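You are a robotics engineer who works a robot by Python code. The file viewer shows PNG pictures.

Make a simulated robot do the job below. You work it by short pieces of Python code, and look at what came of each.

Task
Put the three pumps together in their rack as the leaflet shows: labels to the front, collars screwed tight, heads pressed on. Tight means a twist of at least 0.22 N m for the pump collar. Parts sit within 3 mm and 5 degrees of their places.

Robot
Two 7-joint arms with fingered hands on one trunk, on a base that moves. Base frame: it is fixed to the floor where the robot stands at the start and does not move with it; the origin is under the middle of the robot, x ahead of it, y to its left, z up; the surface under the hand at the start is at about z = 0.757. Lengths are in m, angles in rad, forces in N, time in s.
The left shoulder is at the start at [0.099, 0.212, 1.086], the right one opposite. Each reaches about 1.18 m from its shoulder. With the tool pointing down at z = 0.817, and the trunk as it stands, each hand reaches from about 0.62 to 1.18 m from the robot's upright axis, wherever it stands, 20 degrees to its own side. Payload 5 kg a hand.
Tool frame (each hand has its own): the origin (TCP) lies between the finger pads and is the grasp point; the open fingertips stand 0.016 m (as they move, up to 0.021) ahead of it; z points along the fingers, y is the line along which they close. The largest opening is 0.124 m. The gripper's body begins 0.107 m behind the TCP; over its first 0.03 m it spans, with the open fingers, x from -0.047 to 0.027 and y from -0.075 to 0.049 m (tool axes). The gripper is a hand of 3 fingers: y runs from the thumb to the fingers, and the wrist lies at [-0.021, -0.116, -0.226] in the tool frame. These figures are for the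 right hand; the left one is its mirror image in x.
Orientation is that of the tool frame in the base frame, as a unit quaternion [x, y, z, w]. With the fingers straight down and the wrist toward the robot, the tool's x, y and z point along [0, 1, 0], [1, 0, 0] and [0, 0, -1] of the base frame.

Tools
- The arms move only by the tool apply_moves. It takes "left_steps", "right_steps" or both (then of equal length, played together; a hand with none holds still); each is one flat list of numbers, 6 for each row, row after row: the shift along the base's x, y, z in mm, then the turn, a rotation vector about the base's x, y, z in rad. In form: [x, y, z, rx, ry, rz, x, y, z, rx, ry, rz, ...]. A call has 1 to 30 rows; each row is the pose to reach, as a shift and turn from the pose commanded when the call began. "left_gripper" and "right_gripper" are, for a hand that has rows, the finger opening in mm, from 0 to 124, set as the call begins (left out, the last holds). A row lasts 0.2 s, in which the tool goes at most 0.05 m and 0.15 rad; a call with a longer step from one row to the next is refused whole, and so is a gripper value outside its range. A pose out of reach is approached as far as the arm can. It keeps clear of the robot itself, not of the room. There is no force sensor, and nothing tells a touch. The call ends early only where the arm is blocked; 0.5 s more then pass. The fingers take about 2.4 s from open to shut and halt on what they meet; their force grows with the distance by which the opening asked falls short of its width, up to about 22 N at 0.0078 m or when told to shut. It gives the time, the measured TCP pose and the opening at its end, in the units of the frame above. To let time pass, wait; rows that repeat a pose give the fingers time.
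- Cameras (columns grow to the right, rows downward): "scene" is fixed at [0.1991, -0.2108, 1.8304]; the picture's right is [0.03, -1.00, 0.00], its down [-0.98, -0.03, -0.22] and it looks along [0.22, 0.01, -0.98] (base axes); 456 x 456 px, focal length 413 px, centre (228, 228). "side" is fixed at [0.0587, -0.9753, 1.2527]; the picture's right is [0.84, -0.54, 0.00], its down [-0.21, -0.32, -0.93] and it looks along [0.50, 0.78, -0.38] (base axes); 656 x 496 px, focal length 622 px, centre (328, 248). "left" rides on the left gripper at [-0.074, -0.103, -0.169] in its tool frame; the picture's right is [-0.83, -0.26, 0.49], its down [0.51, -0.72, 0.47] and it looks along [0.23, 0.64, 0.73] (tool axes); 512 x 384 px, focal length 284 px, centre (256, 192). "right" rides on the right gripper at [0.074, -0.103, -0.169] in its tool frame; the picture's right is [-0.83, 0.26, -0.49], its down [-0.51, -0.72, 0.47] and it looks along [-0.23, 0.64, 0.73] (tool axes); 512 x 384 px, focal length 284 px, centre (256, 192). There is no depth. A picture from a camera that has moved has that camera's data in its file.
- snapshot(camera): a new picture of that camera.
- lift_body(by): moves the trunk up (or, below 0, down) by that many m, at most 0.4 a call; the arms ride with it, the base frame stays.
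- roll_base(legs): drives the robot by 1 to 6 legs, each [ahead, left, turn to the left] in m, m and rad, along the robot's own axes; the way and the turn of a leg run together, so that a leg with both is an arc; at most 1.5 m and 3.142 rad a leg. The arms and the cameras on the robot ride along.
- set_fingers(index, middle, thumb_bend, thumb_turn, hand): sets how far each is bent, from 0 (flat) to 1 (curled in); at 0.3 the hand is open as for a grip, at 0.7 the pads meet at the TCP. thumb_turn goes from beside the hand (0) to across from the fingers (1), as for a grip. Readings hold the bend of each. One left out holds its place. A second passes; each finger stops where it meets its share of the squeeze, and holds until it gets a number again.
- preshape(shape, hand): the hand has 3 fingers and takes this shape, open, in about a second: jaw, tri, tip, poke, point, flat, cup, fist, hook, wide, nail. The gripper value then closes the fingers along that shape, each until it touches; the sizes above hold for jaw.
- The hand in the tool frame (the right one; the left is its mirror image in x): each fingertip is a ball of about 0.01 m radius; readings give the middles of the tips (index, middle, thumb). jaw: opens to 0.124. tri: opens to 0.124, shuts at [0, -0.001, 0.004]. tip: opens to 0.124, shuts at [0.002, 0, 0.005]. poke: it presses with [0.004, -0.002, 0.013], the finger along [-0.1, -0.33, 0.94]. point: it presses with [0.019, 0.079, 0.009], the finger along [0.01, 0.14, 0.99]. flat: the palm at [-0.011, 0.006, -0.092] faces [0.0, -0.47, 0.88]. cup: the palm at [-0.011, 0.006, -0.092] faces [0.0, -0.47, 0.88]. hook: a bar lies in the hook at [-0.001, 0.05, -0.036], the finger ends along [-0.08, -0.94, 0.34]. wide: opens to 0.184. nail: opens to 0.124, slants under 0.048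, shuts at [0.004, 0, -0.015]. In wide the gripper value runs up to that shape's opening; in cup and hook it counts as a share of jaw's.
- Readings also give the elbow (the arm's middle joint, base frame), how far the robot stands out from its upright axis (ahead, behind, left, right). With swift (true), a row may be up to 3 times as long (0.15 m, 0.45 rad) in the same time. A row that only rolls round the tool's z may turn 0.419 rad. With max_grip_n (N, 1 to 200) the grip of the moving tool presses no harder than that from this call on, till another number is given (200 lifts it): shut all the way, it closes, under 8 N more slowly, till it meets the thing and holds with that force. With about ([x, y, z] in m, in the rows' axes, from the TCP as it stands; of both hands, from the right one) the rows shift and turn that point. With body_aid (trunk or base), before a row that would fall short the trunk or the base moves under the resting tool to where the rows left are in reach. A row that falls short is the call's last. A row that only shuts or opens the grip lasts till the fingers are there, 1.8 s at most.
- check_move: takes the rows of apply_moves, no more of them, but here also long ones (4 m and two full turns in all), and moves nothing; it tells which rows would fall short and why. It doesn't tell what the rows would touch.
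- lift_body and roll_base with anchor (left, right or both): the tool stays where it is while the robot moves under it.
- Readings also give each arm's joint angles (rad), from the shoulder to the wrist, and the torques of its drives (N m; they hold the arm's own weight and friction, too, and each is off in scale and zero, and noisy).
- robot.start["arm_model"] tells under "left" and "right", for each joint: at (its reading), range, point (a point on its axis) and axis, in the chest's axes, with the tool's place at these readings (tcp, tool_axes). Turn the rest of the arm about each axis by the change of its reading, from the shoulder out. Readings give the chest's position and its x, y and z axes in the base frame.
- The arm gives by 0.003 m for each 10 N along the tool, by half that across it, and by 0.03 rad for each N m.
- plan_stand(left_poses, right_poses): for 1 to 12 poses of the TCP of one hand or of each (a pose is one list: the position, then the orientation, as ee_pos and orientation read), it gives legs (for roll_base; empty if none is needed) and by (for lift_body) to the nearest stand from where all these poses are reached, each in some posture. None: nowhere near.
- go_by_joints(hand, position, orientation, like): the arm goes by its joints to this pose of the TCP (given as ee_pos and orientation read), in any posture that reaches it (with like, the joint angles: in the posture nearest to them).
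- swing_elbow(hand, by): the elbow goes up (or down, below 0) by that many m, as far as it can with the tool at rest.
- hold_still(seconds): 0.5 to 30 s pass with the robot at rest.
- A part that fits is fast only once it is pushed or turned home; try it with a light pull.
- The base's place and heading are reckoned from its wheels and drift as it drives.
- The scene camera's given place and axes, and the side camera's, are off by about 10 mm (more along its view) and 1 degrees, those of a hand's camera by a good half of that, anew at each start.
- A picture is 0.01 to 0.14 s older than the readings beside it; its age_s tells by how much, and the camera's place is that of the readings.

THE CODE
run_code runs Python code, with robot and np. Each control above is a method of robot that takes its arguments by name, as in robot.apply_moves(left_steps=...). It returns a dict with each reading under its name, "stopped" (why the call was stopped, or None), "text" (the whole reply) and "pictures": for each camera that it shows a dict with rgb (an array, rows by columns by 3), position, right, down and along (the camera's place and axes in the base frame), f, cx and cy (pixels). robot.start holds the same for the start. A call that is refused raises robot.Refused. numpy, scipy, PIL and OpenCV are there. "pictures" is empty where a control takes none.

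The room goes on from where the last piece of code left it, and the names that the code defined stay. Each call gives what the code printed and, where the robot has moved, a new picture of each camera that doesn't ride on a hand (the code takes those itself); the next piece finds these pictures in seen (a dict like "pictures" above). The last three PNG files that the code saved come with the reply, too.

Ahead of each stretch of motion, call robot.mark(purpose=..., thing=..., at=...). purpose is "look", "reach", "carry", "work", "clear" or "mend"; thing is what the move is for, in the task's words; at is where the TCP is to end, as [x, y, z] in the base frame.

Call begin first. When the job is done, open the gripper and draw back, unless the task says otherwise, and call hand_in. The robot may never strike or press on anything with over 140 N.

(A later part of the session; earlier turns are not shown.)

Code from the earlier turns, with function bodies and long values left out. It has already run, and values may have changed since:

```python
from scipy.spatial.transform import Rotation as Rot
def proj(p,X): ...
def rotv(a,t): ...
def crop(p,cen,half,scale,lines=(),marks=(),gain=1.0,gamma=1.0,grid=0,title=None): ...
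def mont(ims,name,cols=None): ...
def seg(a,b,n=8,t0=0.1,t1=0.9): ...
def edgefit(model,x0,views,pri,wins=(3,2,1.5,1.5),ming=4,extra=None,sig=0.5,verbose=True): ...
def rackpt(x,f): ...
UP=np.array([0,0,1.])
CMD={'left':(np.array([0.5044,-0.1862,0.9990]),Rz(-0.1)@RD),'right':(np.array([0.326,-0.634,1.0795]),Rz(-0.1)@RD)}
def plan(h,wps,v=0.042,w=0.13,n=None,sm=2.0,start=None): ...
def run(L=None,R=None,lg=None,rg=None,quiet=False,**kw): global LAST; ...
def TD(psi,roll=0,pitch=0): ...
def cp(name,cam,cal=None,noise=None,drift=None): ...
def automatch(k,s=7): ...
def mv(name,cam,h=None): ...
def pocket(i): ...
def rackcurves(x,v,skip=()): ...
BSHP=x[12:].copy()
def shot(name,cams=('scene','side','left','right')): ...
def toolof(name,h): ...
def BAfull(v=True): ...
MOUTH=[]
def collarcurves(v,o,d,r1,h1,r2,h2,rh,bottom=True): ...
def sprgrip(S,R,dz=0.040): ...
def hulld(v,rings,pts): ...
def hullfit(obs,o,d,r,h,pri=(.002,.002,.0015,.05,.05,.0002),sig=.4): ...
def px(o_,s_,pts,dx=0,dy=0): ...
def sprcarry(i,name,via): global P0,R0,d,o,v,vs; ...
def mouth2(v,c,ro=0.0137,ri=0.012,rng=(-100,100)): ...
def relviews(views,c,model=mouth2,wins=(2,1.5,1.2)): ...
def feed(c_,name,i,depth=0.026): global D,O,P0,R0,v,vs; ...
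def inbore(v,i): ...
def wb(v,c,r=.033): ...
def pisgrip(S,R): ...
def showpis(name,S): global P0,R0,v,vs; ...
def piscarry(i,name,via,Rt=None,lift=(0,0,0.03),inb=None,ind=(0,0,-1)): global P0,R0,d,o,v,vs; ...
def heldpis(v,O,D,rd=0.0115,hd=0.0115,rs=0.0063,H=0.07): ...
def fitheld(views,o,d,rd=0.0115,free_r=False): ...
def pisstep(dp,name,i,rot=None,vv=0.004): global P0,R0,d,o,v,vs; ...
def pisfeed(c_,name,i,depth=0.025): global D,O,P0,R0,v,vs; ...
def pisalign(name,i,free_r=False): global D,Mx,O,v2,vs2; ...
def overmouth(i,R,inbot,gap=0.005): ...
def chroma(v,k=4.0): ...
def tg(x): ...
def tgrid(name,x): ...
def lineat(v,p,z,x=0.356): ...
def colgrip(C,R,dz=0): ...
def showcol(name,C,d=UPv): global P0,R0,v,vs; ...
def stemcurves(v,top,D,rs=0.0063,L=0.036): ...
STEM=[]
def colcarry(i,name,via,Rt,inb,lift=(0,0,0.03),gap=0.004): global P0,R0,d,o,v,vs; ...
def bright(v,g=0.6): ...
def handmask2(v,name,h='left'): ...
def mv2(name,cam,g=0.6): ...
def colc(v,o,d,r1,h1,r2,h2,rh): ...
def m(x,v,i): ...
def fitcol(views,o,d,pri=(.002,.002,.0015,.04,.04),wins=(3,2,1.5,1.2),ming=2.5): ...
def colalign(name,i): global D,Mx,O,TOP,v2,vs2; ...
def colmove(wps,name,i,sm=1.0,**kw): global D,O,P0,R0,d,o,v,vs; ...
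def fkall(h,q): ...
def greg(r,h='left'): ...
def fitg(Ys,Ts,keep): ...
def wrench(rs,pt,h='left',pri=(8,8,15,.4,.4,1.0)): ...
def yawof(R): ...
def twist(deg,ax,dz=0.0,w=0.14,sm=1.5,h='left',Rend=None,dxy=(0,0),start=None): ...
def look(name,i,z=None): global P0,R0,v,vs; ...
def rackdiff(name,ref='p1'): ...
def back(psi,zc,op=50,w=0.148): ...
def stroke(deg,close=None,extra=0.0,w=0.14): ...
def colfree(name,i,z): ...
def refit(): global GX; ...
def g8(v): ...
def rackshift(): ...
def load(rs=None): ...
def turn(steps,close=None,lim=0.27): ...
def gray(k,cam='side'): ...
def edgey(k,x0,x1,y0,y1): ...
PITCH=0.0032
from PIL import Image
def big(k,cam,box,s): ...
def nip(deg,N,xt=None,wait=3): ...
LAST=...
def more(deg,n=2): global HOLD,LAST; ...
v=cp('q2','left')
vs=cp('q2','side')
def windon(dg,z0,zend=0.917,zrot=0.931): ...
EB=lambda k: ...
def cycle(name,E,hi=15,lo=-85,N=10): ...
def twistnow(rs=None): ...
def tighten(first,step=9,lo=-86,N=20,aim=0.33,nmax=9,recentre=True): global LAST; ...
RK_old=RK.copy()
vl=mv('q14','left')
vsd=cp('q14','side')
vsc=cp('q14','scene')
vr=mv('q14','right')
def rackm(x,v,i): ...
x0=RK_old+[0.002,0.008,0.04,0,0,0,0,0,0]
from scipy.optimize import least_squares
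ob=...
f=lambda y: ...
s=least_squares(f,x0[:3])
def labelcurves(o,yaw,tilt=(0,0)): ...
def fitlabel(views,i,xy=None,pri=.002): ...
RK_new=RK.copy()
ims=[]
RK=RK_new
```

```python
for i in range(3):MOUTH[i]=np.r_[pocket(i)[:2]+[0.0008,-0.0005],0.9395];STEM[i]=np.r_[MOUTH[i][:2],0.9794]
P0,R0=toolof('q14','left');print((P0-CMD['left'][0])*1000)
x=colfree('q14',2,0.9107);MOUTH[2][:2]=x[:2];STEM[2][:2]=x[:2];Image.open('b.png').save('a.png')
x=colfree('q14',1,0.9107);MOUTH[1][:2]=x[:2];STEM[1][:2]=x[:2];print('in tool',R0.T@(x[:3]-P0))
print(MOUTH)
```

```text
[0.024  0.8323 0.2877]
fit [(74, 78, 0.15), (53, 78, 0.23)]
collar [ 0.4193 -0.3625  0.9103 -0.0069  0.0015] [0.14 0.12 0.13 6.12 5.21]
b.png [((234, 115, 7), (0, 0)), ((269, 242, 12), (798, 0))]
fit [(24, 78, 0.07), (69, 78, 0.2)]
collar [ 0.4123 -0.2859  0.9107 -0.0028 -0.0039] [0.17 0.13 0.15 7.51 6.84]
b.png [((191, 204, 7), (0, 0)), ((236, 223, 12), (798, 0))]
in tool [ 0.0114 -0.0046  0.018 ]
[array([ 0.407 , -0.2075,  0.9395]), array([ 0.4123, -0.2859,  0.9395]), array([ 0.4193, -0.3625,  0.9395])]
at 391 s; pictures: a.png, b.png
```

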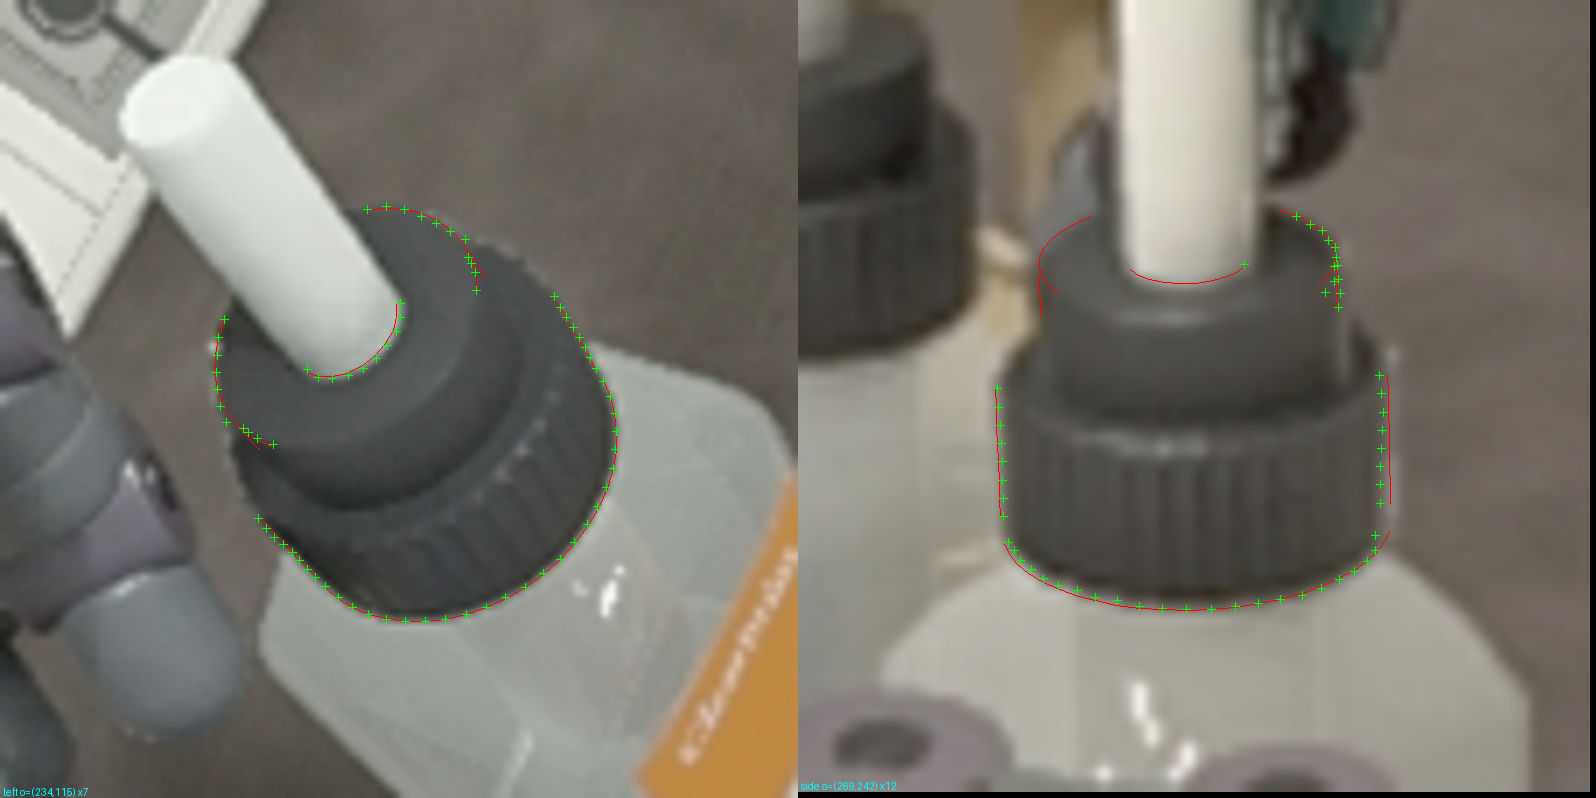

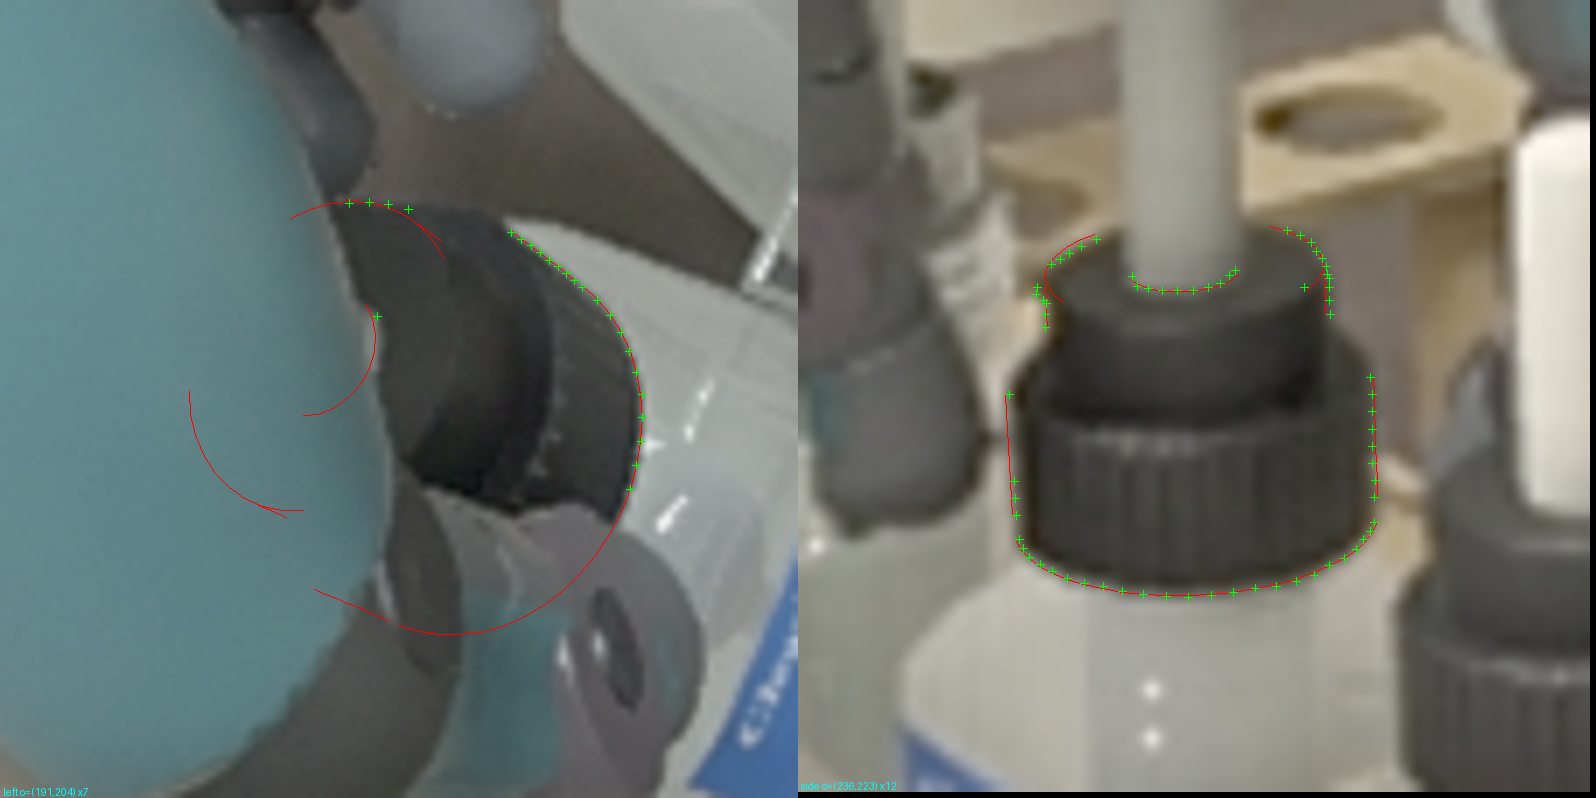

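```python
RACK0=g8(robot.snapshot(camera='side')['pictures']['side'])
AX=np.array([0.4123,-0.2864,0]);inO=np.array([0.001,-0.0012,0.016])
Rg=TD(-48);pg=np.r_[AX[:2]-(Rg@inO)[:2],0.9257]
robot.mark(purpose='reach',thing='collar',at=[float(x) for x in pg])
r=run(L=plan('left',[(pg,Rg,0.006)],w=0.1,sm=1.0),quiet=True)
def status(name,i,show=True):
    global v,vs,P0,R0
    T_,w_,dv=twistnow();tp=np.array(LAST['left_fingertips'])
    print('t',LAST['time_s'],'yaw',round(yawof(CMD['left'][1]),1),'T',round(T_,2),'dev',round(dv*1000,1),'load',np.round(w_,2),'rack',rackshift(),'w',LAST['left_gripper_width'],'tips',np.round(tp*1000,1).tolist())
    shot(name,('scene','side','left'));automatch((name,'left'));BAfull(None);P0,R0=toolof(name,'left')
    x=colfree(name,i,0.9107);print('   collar in tool',np.round(R0.T@(x[:3]-P0)*1000,1),'rel pocket',np.round((x[:2]-pocket(i)[:2])*1000,1))
    try:fitlabel([mv(name,'left')],i)
    except Exception as e:print(e)
    return T_,x
def step(dg,wait=0,lg=None,**kw):
    p0,R_=CMD['left'];a=np.r_[AX[:2],p0[2]]
    PL=[(p0,R_)]*wait+twist(-dg,a,-PITCH*dg/360,w=0.12,sm=0.6)
    robot.mark(purpose='work',thing='collar',at=[float(x) for x in PL[-1][0]])
    return run(L=PL,lg=lg,quiet=True,**kw)
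r=step(8,wait=3,lg=29,max_grip_n=16)
status('q15',1)
```

```text
t 394.8 yaw -56.0 T 0.13 dev 1.4 load [ 0.43 -2.12  0.46  0.24  0.26 -0.32] rack [ 0.   -0.02  0.01  0.01] w 0.0335 tips [[-9.2, 27.4, 4.0], [14.8, 25.1, 4.0], [-2.1, -26.6, 4.0]]
('q15', 'left') table (19, array([-0.3, -2. ])) leaflet (17, array([ 0.6, -4. ]))
fit [(38, 78, 0.14), (48, 78, 0.17)]
collar [ 0.4135 -0.2881  0.911  -0.0134 -0.0046] [0.15 0.17 0.15 6.12 6.51]
b.png [((200, 188, 7), (0, 0)), ((237, 223, 12), (798, 0))]
   collar in tool [-0.5  1.7 14.8] rel pocket [ 1.  -3.4]
fit [(48, 48, 0.29)]
1 off [ 1.2 -2.7  1.3] yaw -0.4 rel rack -5.1 +- 0.44
at 395 s; pictures: scene, side, b.png
```

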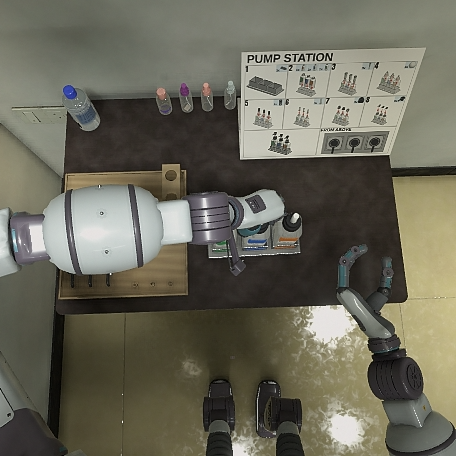

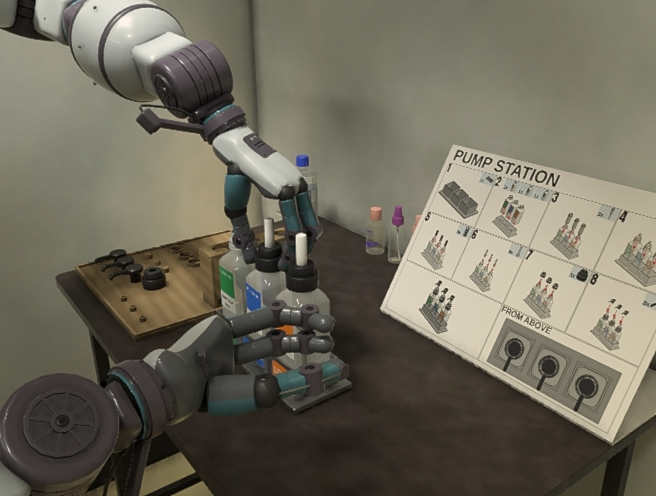

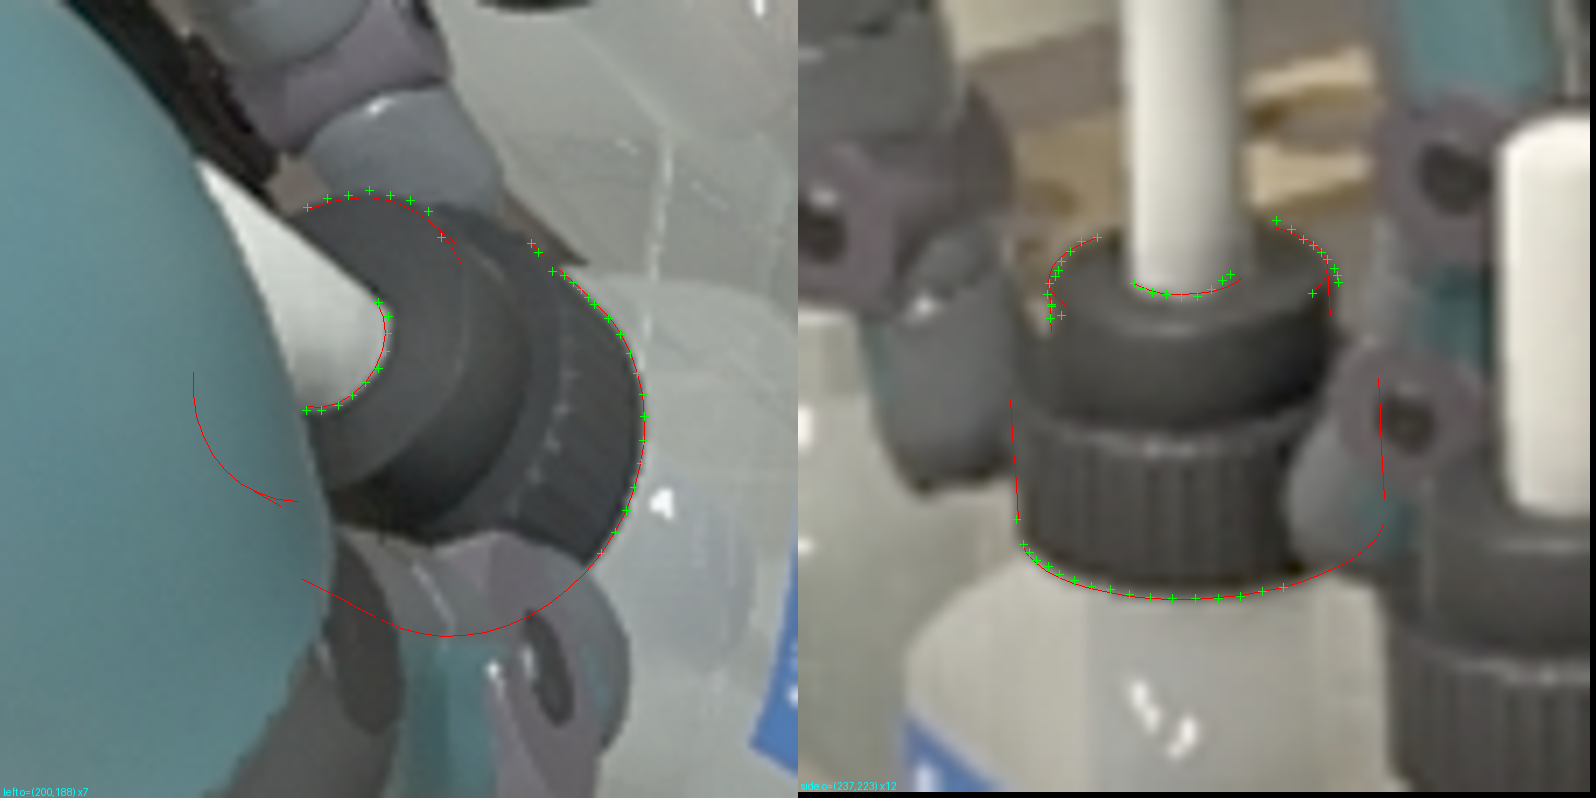

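```python
r=step(5);status('q16',1)
```

```text
t 395.9 yaw -61.0 T 0.27 dev 7.6 load [ 2.22 -3.52 -0.54  0.18  0.34 -0.39] rack [ 0.   -0.02  0.02  0.01] w 0.0326 tips [[-8.5, 27.5, 5.0], [15.4, 25.6, 4.2], [-2.1, -26.6, 4.0]]
('q16', 'left') table (19, array([-0.4, -2.7])) leaflet (8, array([-0.3, -4.6]))
fit [(40, 78, 0.1), (34, 78, 0.15)]
collar [ 0.414  -0.2879  0.9112 -0.0113 -0.0025] [0.15 0.17 0.16 6.25 6.59]
b.png [((199, 189, 7), (0, 0)), ((237, 223, 12), (798, 0))]
   collar in tool [ 0.5  1.3 15. ] rel pocket [ 1.5 -3.1]
fit [(48, 48, 0.27)]
1 off [ 1.8 -2.2  1.1] yaw -0.1 rel rack -4.8 +- 0.42
at 396 s; pictures: scene, side, b.png
```

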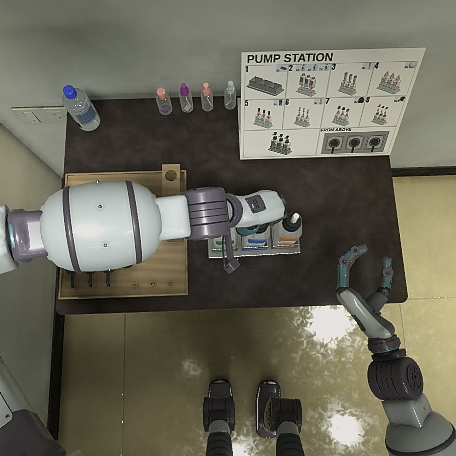

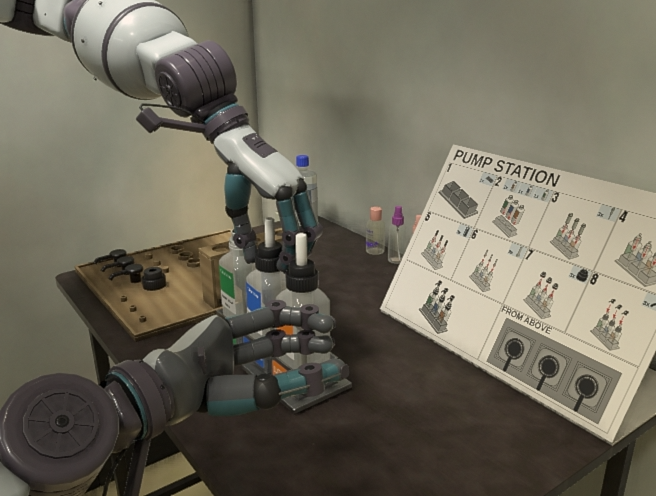

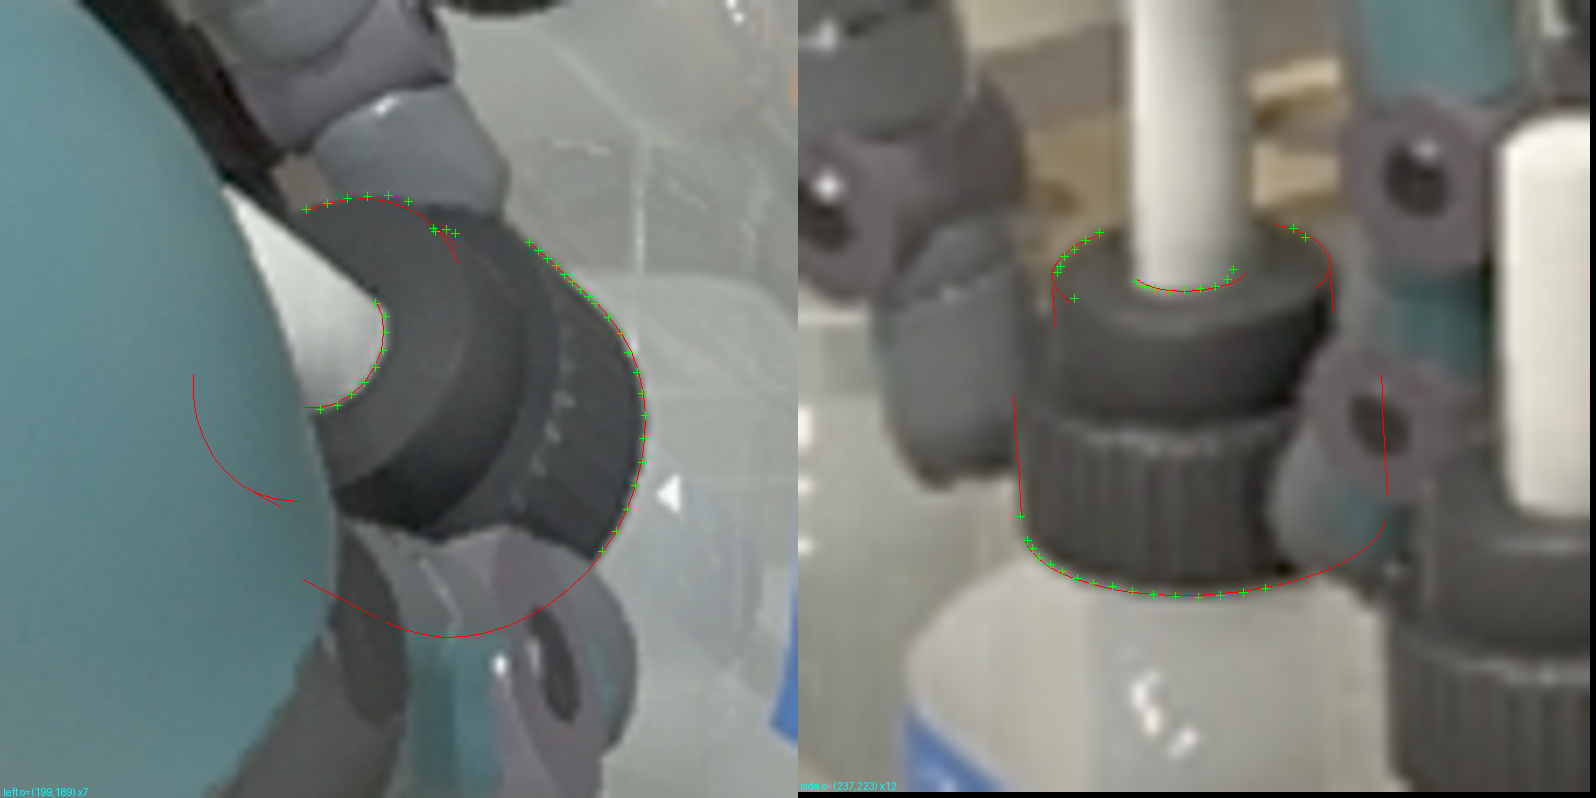

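```python
import io,contextlib
def quiet(f,*a,**k):
    with contextlib.redirect_stdout(io.StringIO()):return f(*a,**k)
def ribs(name,cam,c,span,nr=None):
    w=cp(name,cam);A=np.asarray(w['rgb']).astype(float).mean(-1)
    from scipy.ndimage import map_coordinates
    h=np.degrees(np.arctan2(*(w['position']-c)[[1,0]]));an=h+np.arange(span[0],span[1],0.5)
    I=np.mean([map_coordinates(A,(proj(w,c+np.c_[0.0207*np.cos(np.radians(an)),0.0207*np.sin(np.radians(an)),np.full(len(an),z)])-0.5).T[::-1],order=3) for z in np.linspace(.004,.014,12)],0)
    I=I/np.polyval(np.polyfit(an-h,I,3),an-h)-1;W=np.hanning(len(an)+8)[4:-4]
    ns=np.arange(24,72);F=np.array([(I*W*np.exp(-1j*n*np.radians(an))).sum()/W.sum() for n in ns])
    n=nr or ns[np.abs(F).argmax()];f=(I*W*np.exp(-1j*n*np.radians(an))).sum()/W.sum()
    return n,round(abs(f),3),round((-np.degrees(np.angle(f))/n)%(360/n),2)
CF={}
for k in('q12','q14','q15','q16'):
    if k=='q12':
        m_=MOUTH[1].copy();MOUTH[1][:2]=[0.4107,-0.2938];CF[k]=quiet(colfree,k,1,0.9108)[:3];MOUTH[1]=m_
    else:CF[k]=quiet(colfree,k,1,0.9108)[:3]
    print(k,ribs(k,'side',CF[k],(-40,20)),ribs(k,'left',CF[k],(5,60)),ribs(k,'left',CF[k],(-60,-5)))
print('orange',ribs('q14','side',np.array([0.4193,-0.3625,0.9103]),(-45,45)),ribs('q14','left',np.array([0.4193,-0.3625,0.9103]),(-55,55)))
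```

```text
q12 (np.int64(35), np.float64(0.028), np.float64(8.36)) (np.int64(35), np.float64(0.026), np.float64(3.24)) (np.int64(24), np.float64(0.072), np.float64(6.31))
q14 (np.int64(33), np.float64(0.044), np.float64(10.1)) (np.int64(36), np.float64(0.023), np.float64(3.88)) (np.int64(24), np.float64(0.012), np.float64(8.39))
q15 (np.int64(33), np.float64(0.045), np.float64(4.89)) (np.int64(38), np.float64(0.016), np.float64(2.26)) (np.int64(25), np.float64(0.026), np.float64(11.8))
q16 (np.int64(34), np.float64(0.038), np.float64(10.34)) (np.int64(38), np.float64(0.014), np.float64(0.15)) (np.int64(27), np.float64(0.021), np.float64(5.34))
orange (np.int64(34), np.float64(0.045), np.float64(3.69)) (np.int64(35), np.float64(0.025), np.float64(0.72))
at 396 s; pictures: b.png
```

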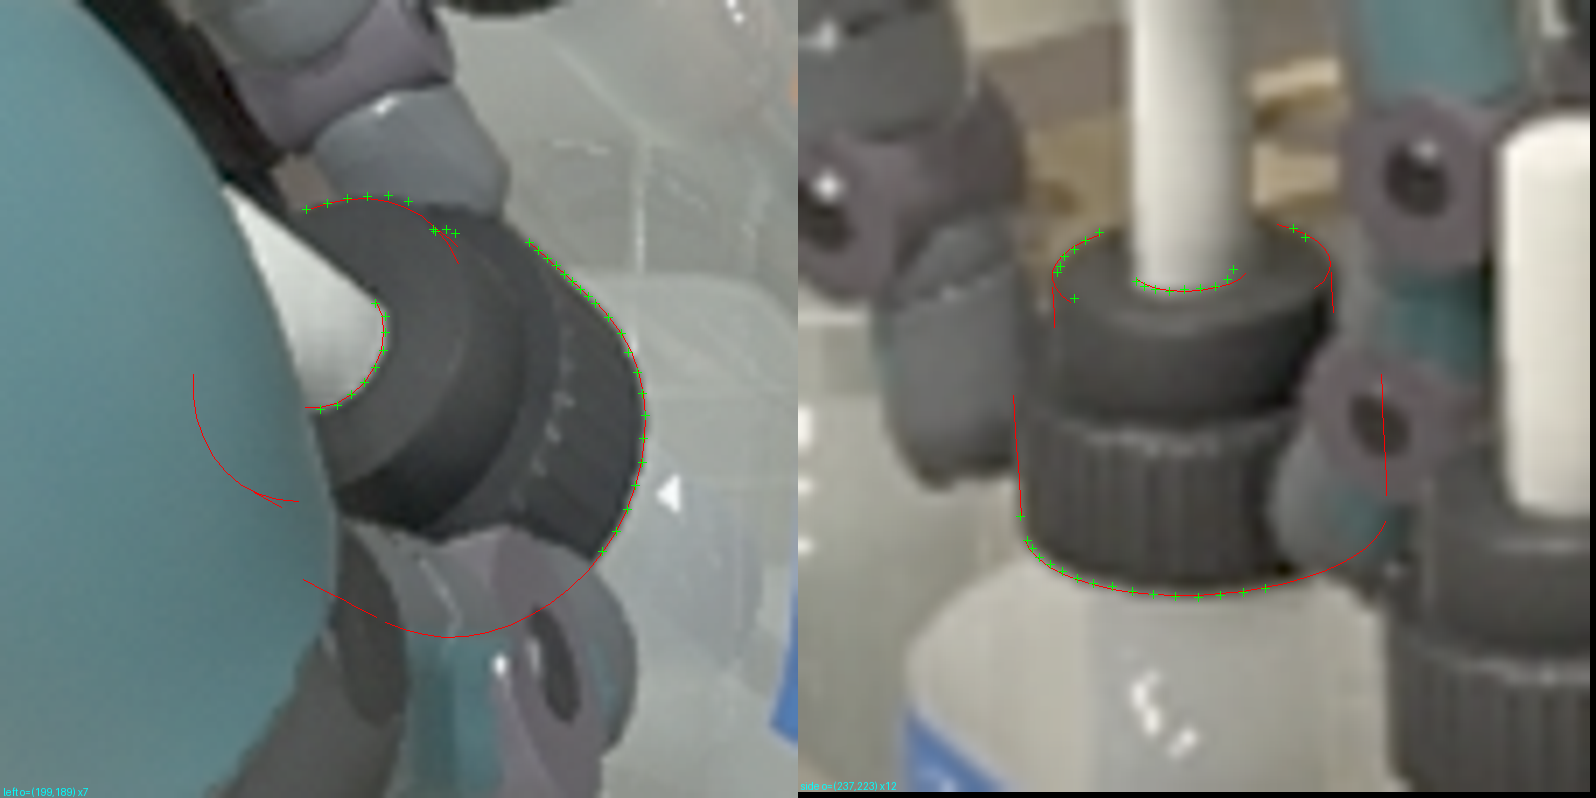

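```python
def ph(k):
    a=ribs(k,'side',CF[k],(-40,20),36);b=ribs(k,'left',CF[k],(5,60),36);print(k,'side',a[1:],'left',b[1:])
for k in('q12','q14','q15','q16'):ph(k)
r=step(4);T_,x=status('q17',1);CF['q17']=x[:3];ph('q17')
```

```text
q12 side (np.float64(0.027), np.float64(4.62)) left (np.float64(0.026), np.float64(9.63))
q14 side (np.float64(0.039), np.float64(8.54)) left (np.float64(0.023), np.float64(3.88))
q15 side (np.float64(0.039), np.float64(4.07)) left (np.float64(0.014), np.float64(1.8))
q16 side (np.float64(0.036), np.float64(2.7)) left (np.float64(0.013), np.float64(9.9))
t 396.8 yaw -65.0 T 0.2 dev 5.1 load [ 1.33 -0.84  3.36  0.1   0.26 -0.33] rack [ 0.01 -0.01 -0.    0.  ] w 0.033 tips [[-8.4, 27.0, 4.8], [15.6, 27.3, 5.3], [-1.2, -27.8, 3.1]]
('q17', 'left') table (17, array([ 0.3, -1.8])) leaflet (5, array([ 0.5, -4.1]))
fit [(40, 78, 0.15), (45, 78, 0.25)]
collar [ 0.4153 -0.2872  0.9115 -0.0117 -0.0041] [0.14 0.18 0.16 6.02 6.94]
b.png [((197, 191, 7), (0, 0)), ((238, 223, 12), (798, 0))]
   collar in tool [ 2.5  0.7 14.8] rel pocket [ 2.8 -2.4]
fit [(37, 48, 0.14)]
1 off [ 2.3 -1.8  0.3] yaw -0.7 rel rack -5.4 +- 0.47
q17 side (np.float64(0.031), np.float64(2.75)) left (np.float64(0.016), np.float64(9.77))
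at 397 s; pictures: scene, side, b.png
```

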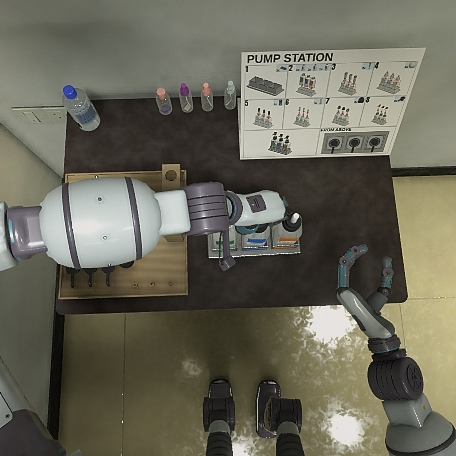

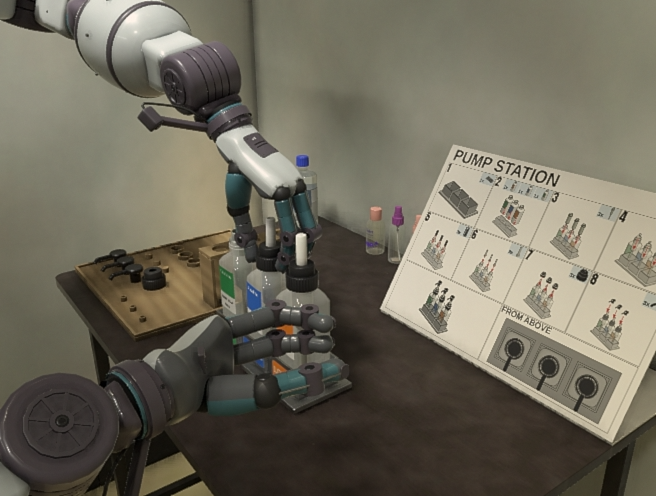

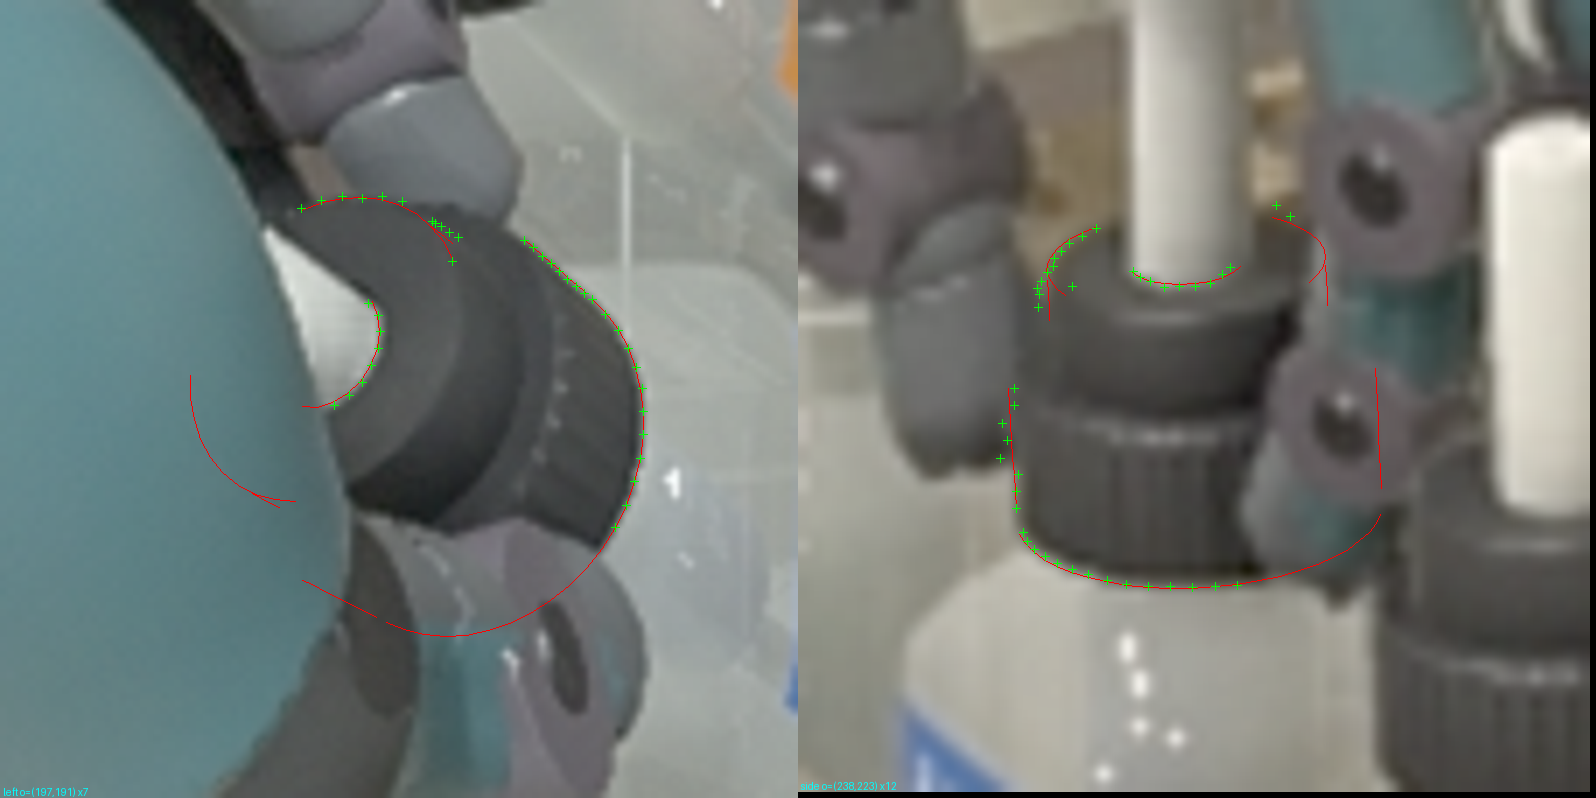

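```python
r=step(3,wait=2,lg=25.5,max_grip_n=22);r0=LAST;T_,x=status('q18',1);CF['q18']=x[:3];ph('q18')
```

```text
t 397.8 yaw -68.0 T 0.32 dev 10.4 load [ 1.67 -0.84  0.46  0.02  0.2  -0.39] rack [ 0.01 -0.02  0.03  0.02] w 0.0326 tips [[-9.2, 26.3, 5.1], [15.6, 26.1, 3.9], [-1.2, -27.8, 3.1]]
('q18', 'left') table (17, array([-0.6, -2. ])) leaflet (5, array([-1. , -4.8]))
fit [(38, 78, 0.15), (41, 78, 0.22)]
collar [ 0.4156 -0.2866  0.9112 -0.0073 -0.0002] [0.14 0.18 0.17 6.17 7.15]
b.png [((196, 191, 7), (0, 0)), ((238, 223, 12), (798, 0))]
   collar in tool [ 3.   1.  14.5] rel pocket [ 3.1 -1.8]
fit [(40, 48, 0.22)]
1 off [ 2.5 -1.   0.5] yaw -0.4 rel rack -5.1 +- 0.42
q18 side (np.float64(0.045), np.float64(0.38)) left (np.float64(0.016), np.float64(7.43))
at 398 s; pictures: scene, side, b.png
```

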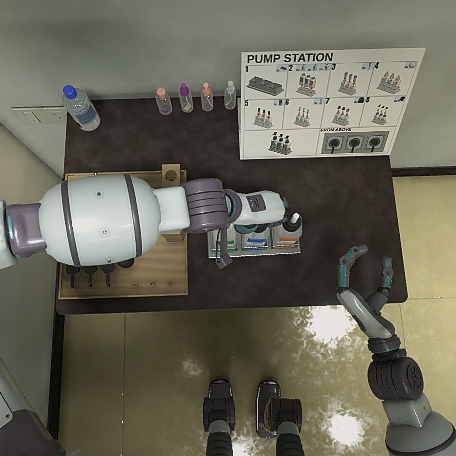

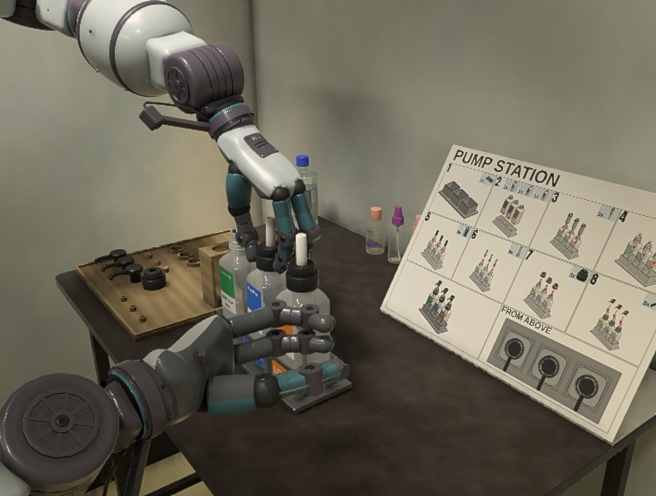

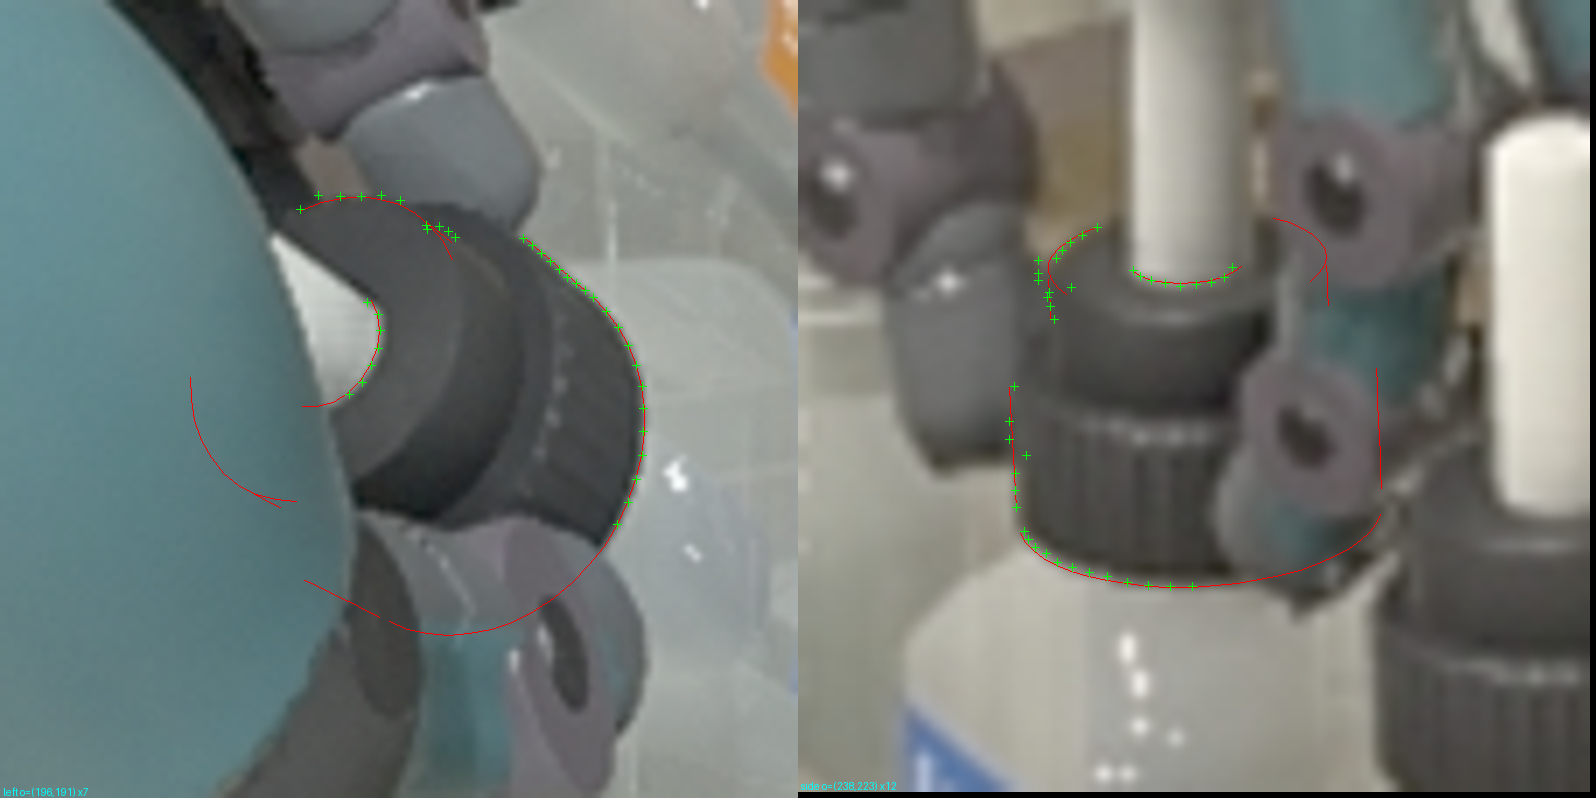

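```python
r=step(4);T_,x=status('q19',1);CF['q19']=x[:3];ph('q19')
```

```text
t 398.7 yaw -72.0 T 0.37 dev 11.2 load [ 2.83 -2.64  0.63  0.14  0.37 -0.46] rack [ 0.   -0.02  0.   -0.01] w 0.0325 tips [[-10.2, 24.5, 5.4], [15.6, 26.1, 3.9], [-1.2, -27.8, 3.1]]
('q19', 'left') table (16, array([-0.1, -1.8])) leaflet (2, array([-0.6, -4.5]))
fit [(37, 78, 0.11), (36, 78, 0.25)]
collar [ 0.4158 -0.287   0.9113 -0.0044 -0.0036] [0.14 0.19 0.18 6.26 7.29]
b.png [((195, 191, 7), (0, 0)), ((238, 222, 12), (798, 0))]
   collar in tool [ 4.1  1.  14.7] rel pocket [ 3.3 -2.2]
fit [(44, 48, 0.25)]
1 off [ 2.5 -0.6 -0.1] yaw 0.3 rel rack -4.3 +- 0.42
q19 side (np.float64(0.037), np.float64(9.54)) left (np.float64(0.017), np.float64(6.52))
at 399 s; pictures: scene, side, b.png
```

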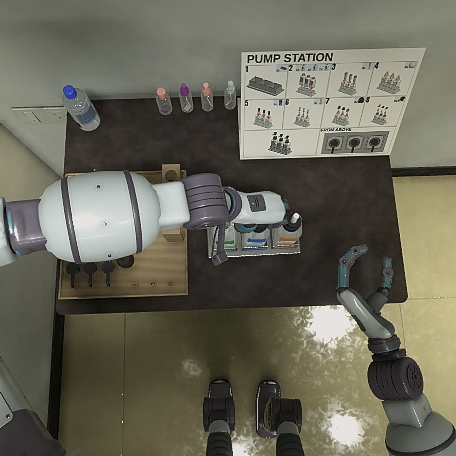

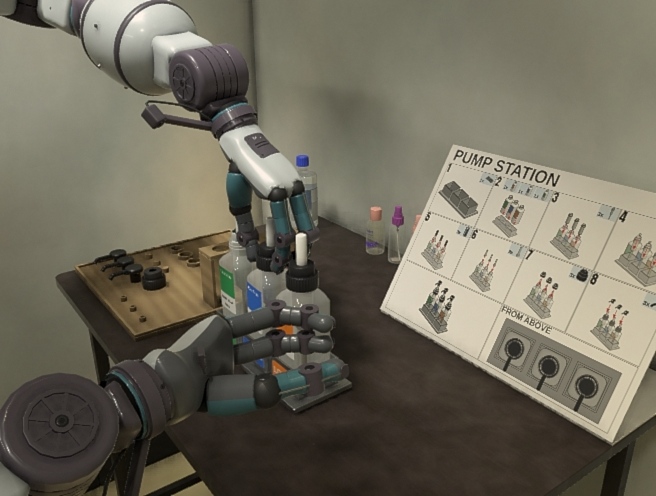

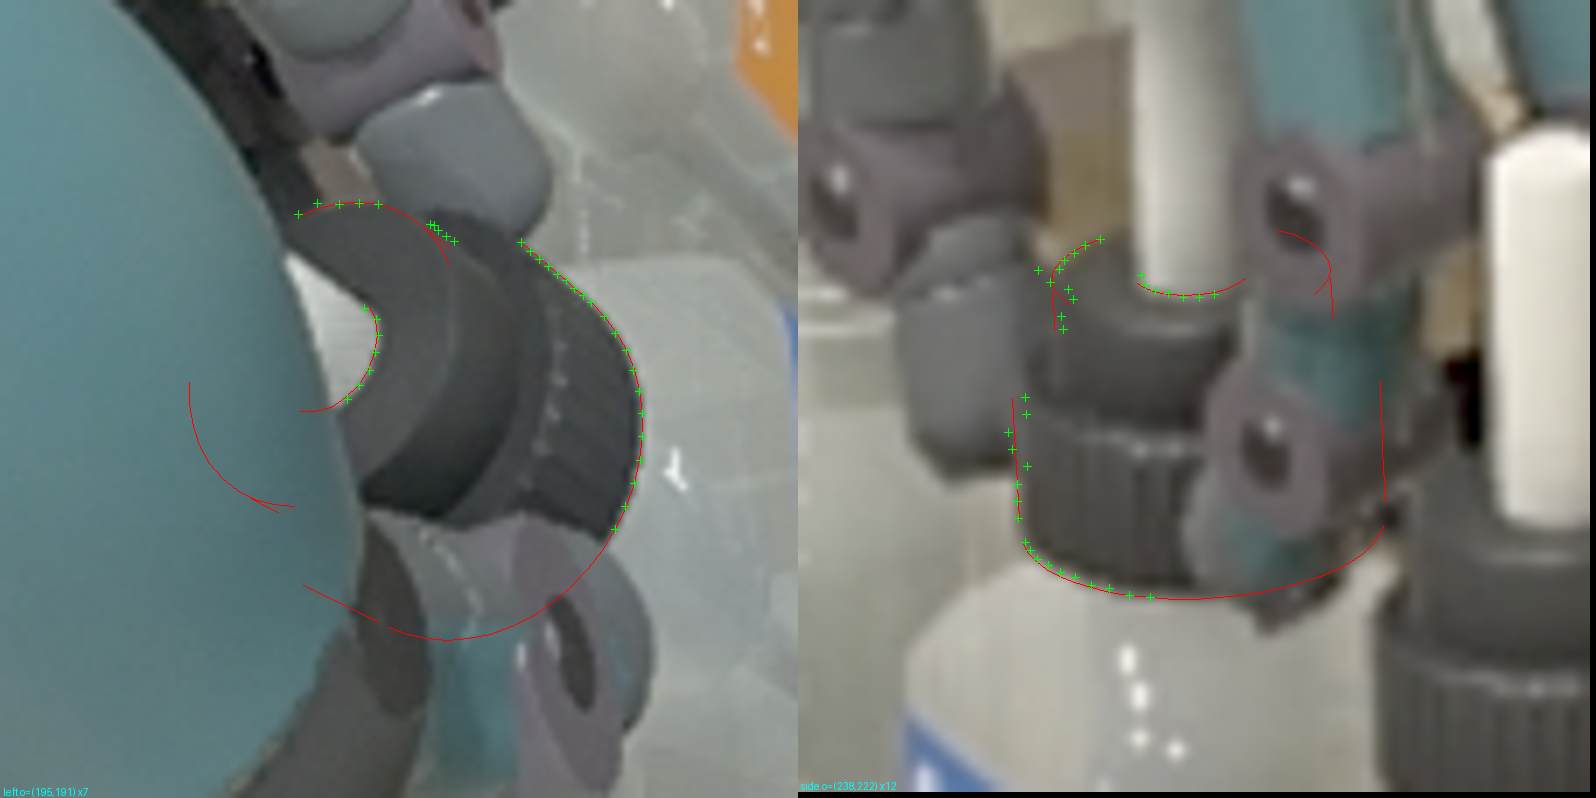

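```python
def unwind(dg,dxy=(0,0)):
    p0,R_=CMD['left'];a=np.r_[AX[:2],p0[2]]
    PL=twist(dg,a,0,w=0.08,sm=0.6,dxy=dxy)
    robot.mark(purpose='work',thing='bottle',at=[float(x) for x in PL[-1][0]])
    return run(L=PL,quiet=True)
r=unwind(7,(-0.0018,0.0013));T_,x=status('q20',1);CF['q20']=x[:3];ph('q20')
```

```text
t 399.8 yaw -65.0 T 0.15 dev 1.2 load [ 1.18  0.98  2.03  0.14  0.51 -0.36] rack [ 0.01 -0.02  0.07  0.05] w 0.0326 tips [[-9.4, 24.3, 5.7], [16.3, 26.8, 3.7], [2.2, -26.3, 2.5]]
('q20', 'left') table (19, array([-0.1, -1.9])) leaflet (5, array([-0.3, -4.3]))
fit [(15, 78, 0.38), (36, 78, 0.31)]
collar [ 0.4158 -0.2864  0.9121  0.0014  0.0071] [0.25 0.25 0.19 8.8  8.62]
b.png [((195, 191, 7), (0, 0)), ((238, 222, 12), (798, 0))]
   collar in tool [ 4.3  2.  14.7] rel pocket [ 3.3 -1.6]
fit [(41, 48, 0.18)]
1 off [ 3.2 -1.1  0. ] yaw -0.9 rel rack -5.6 +- 0.44
q20 side (np.float64(0.028), np.float64(1.67)) left (np.float64(0.007), np.float64(1.91))
at 400 s; pictures: scene, side, b.png
```

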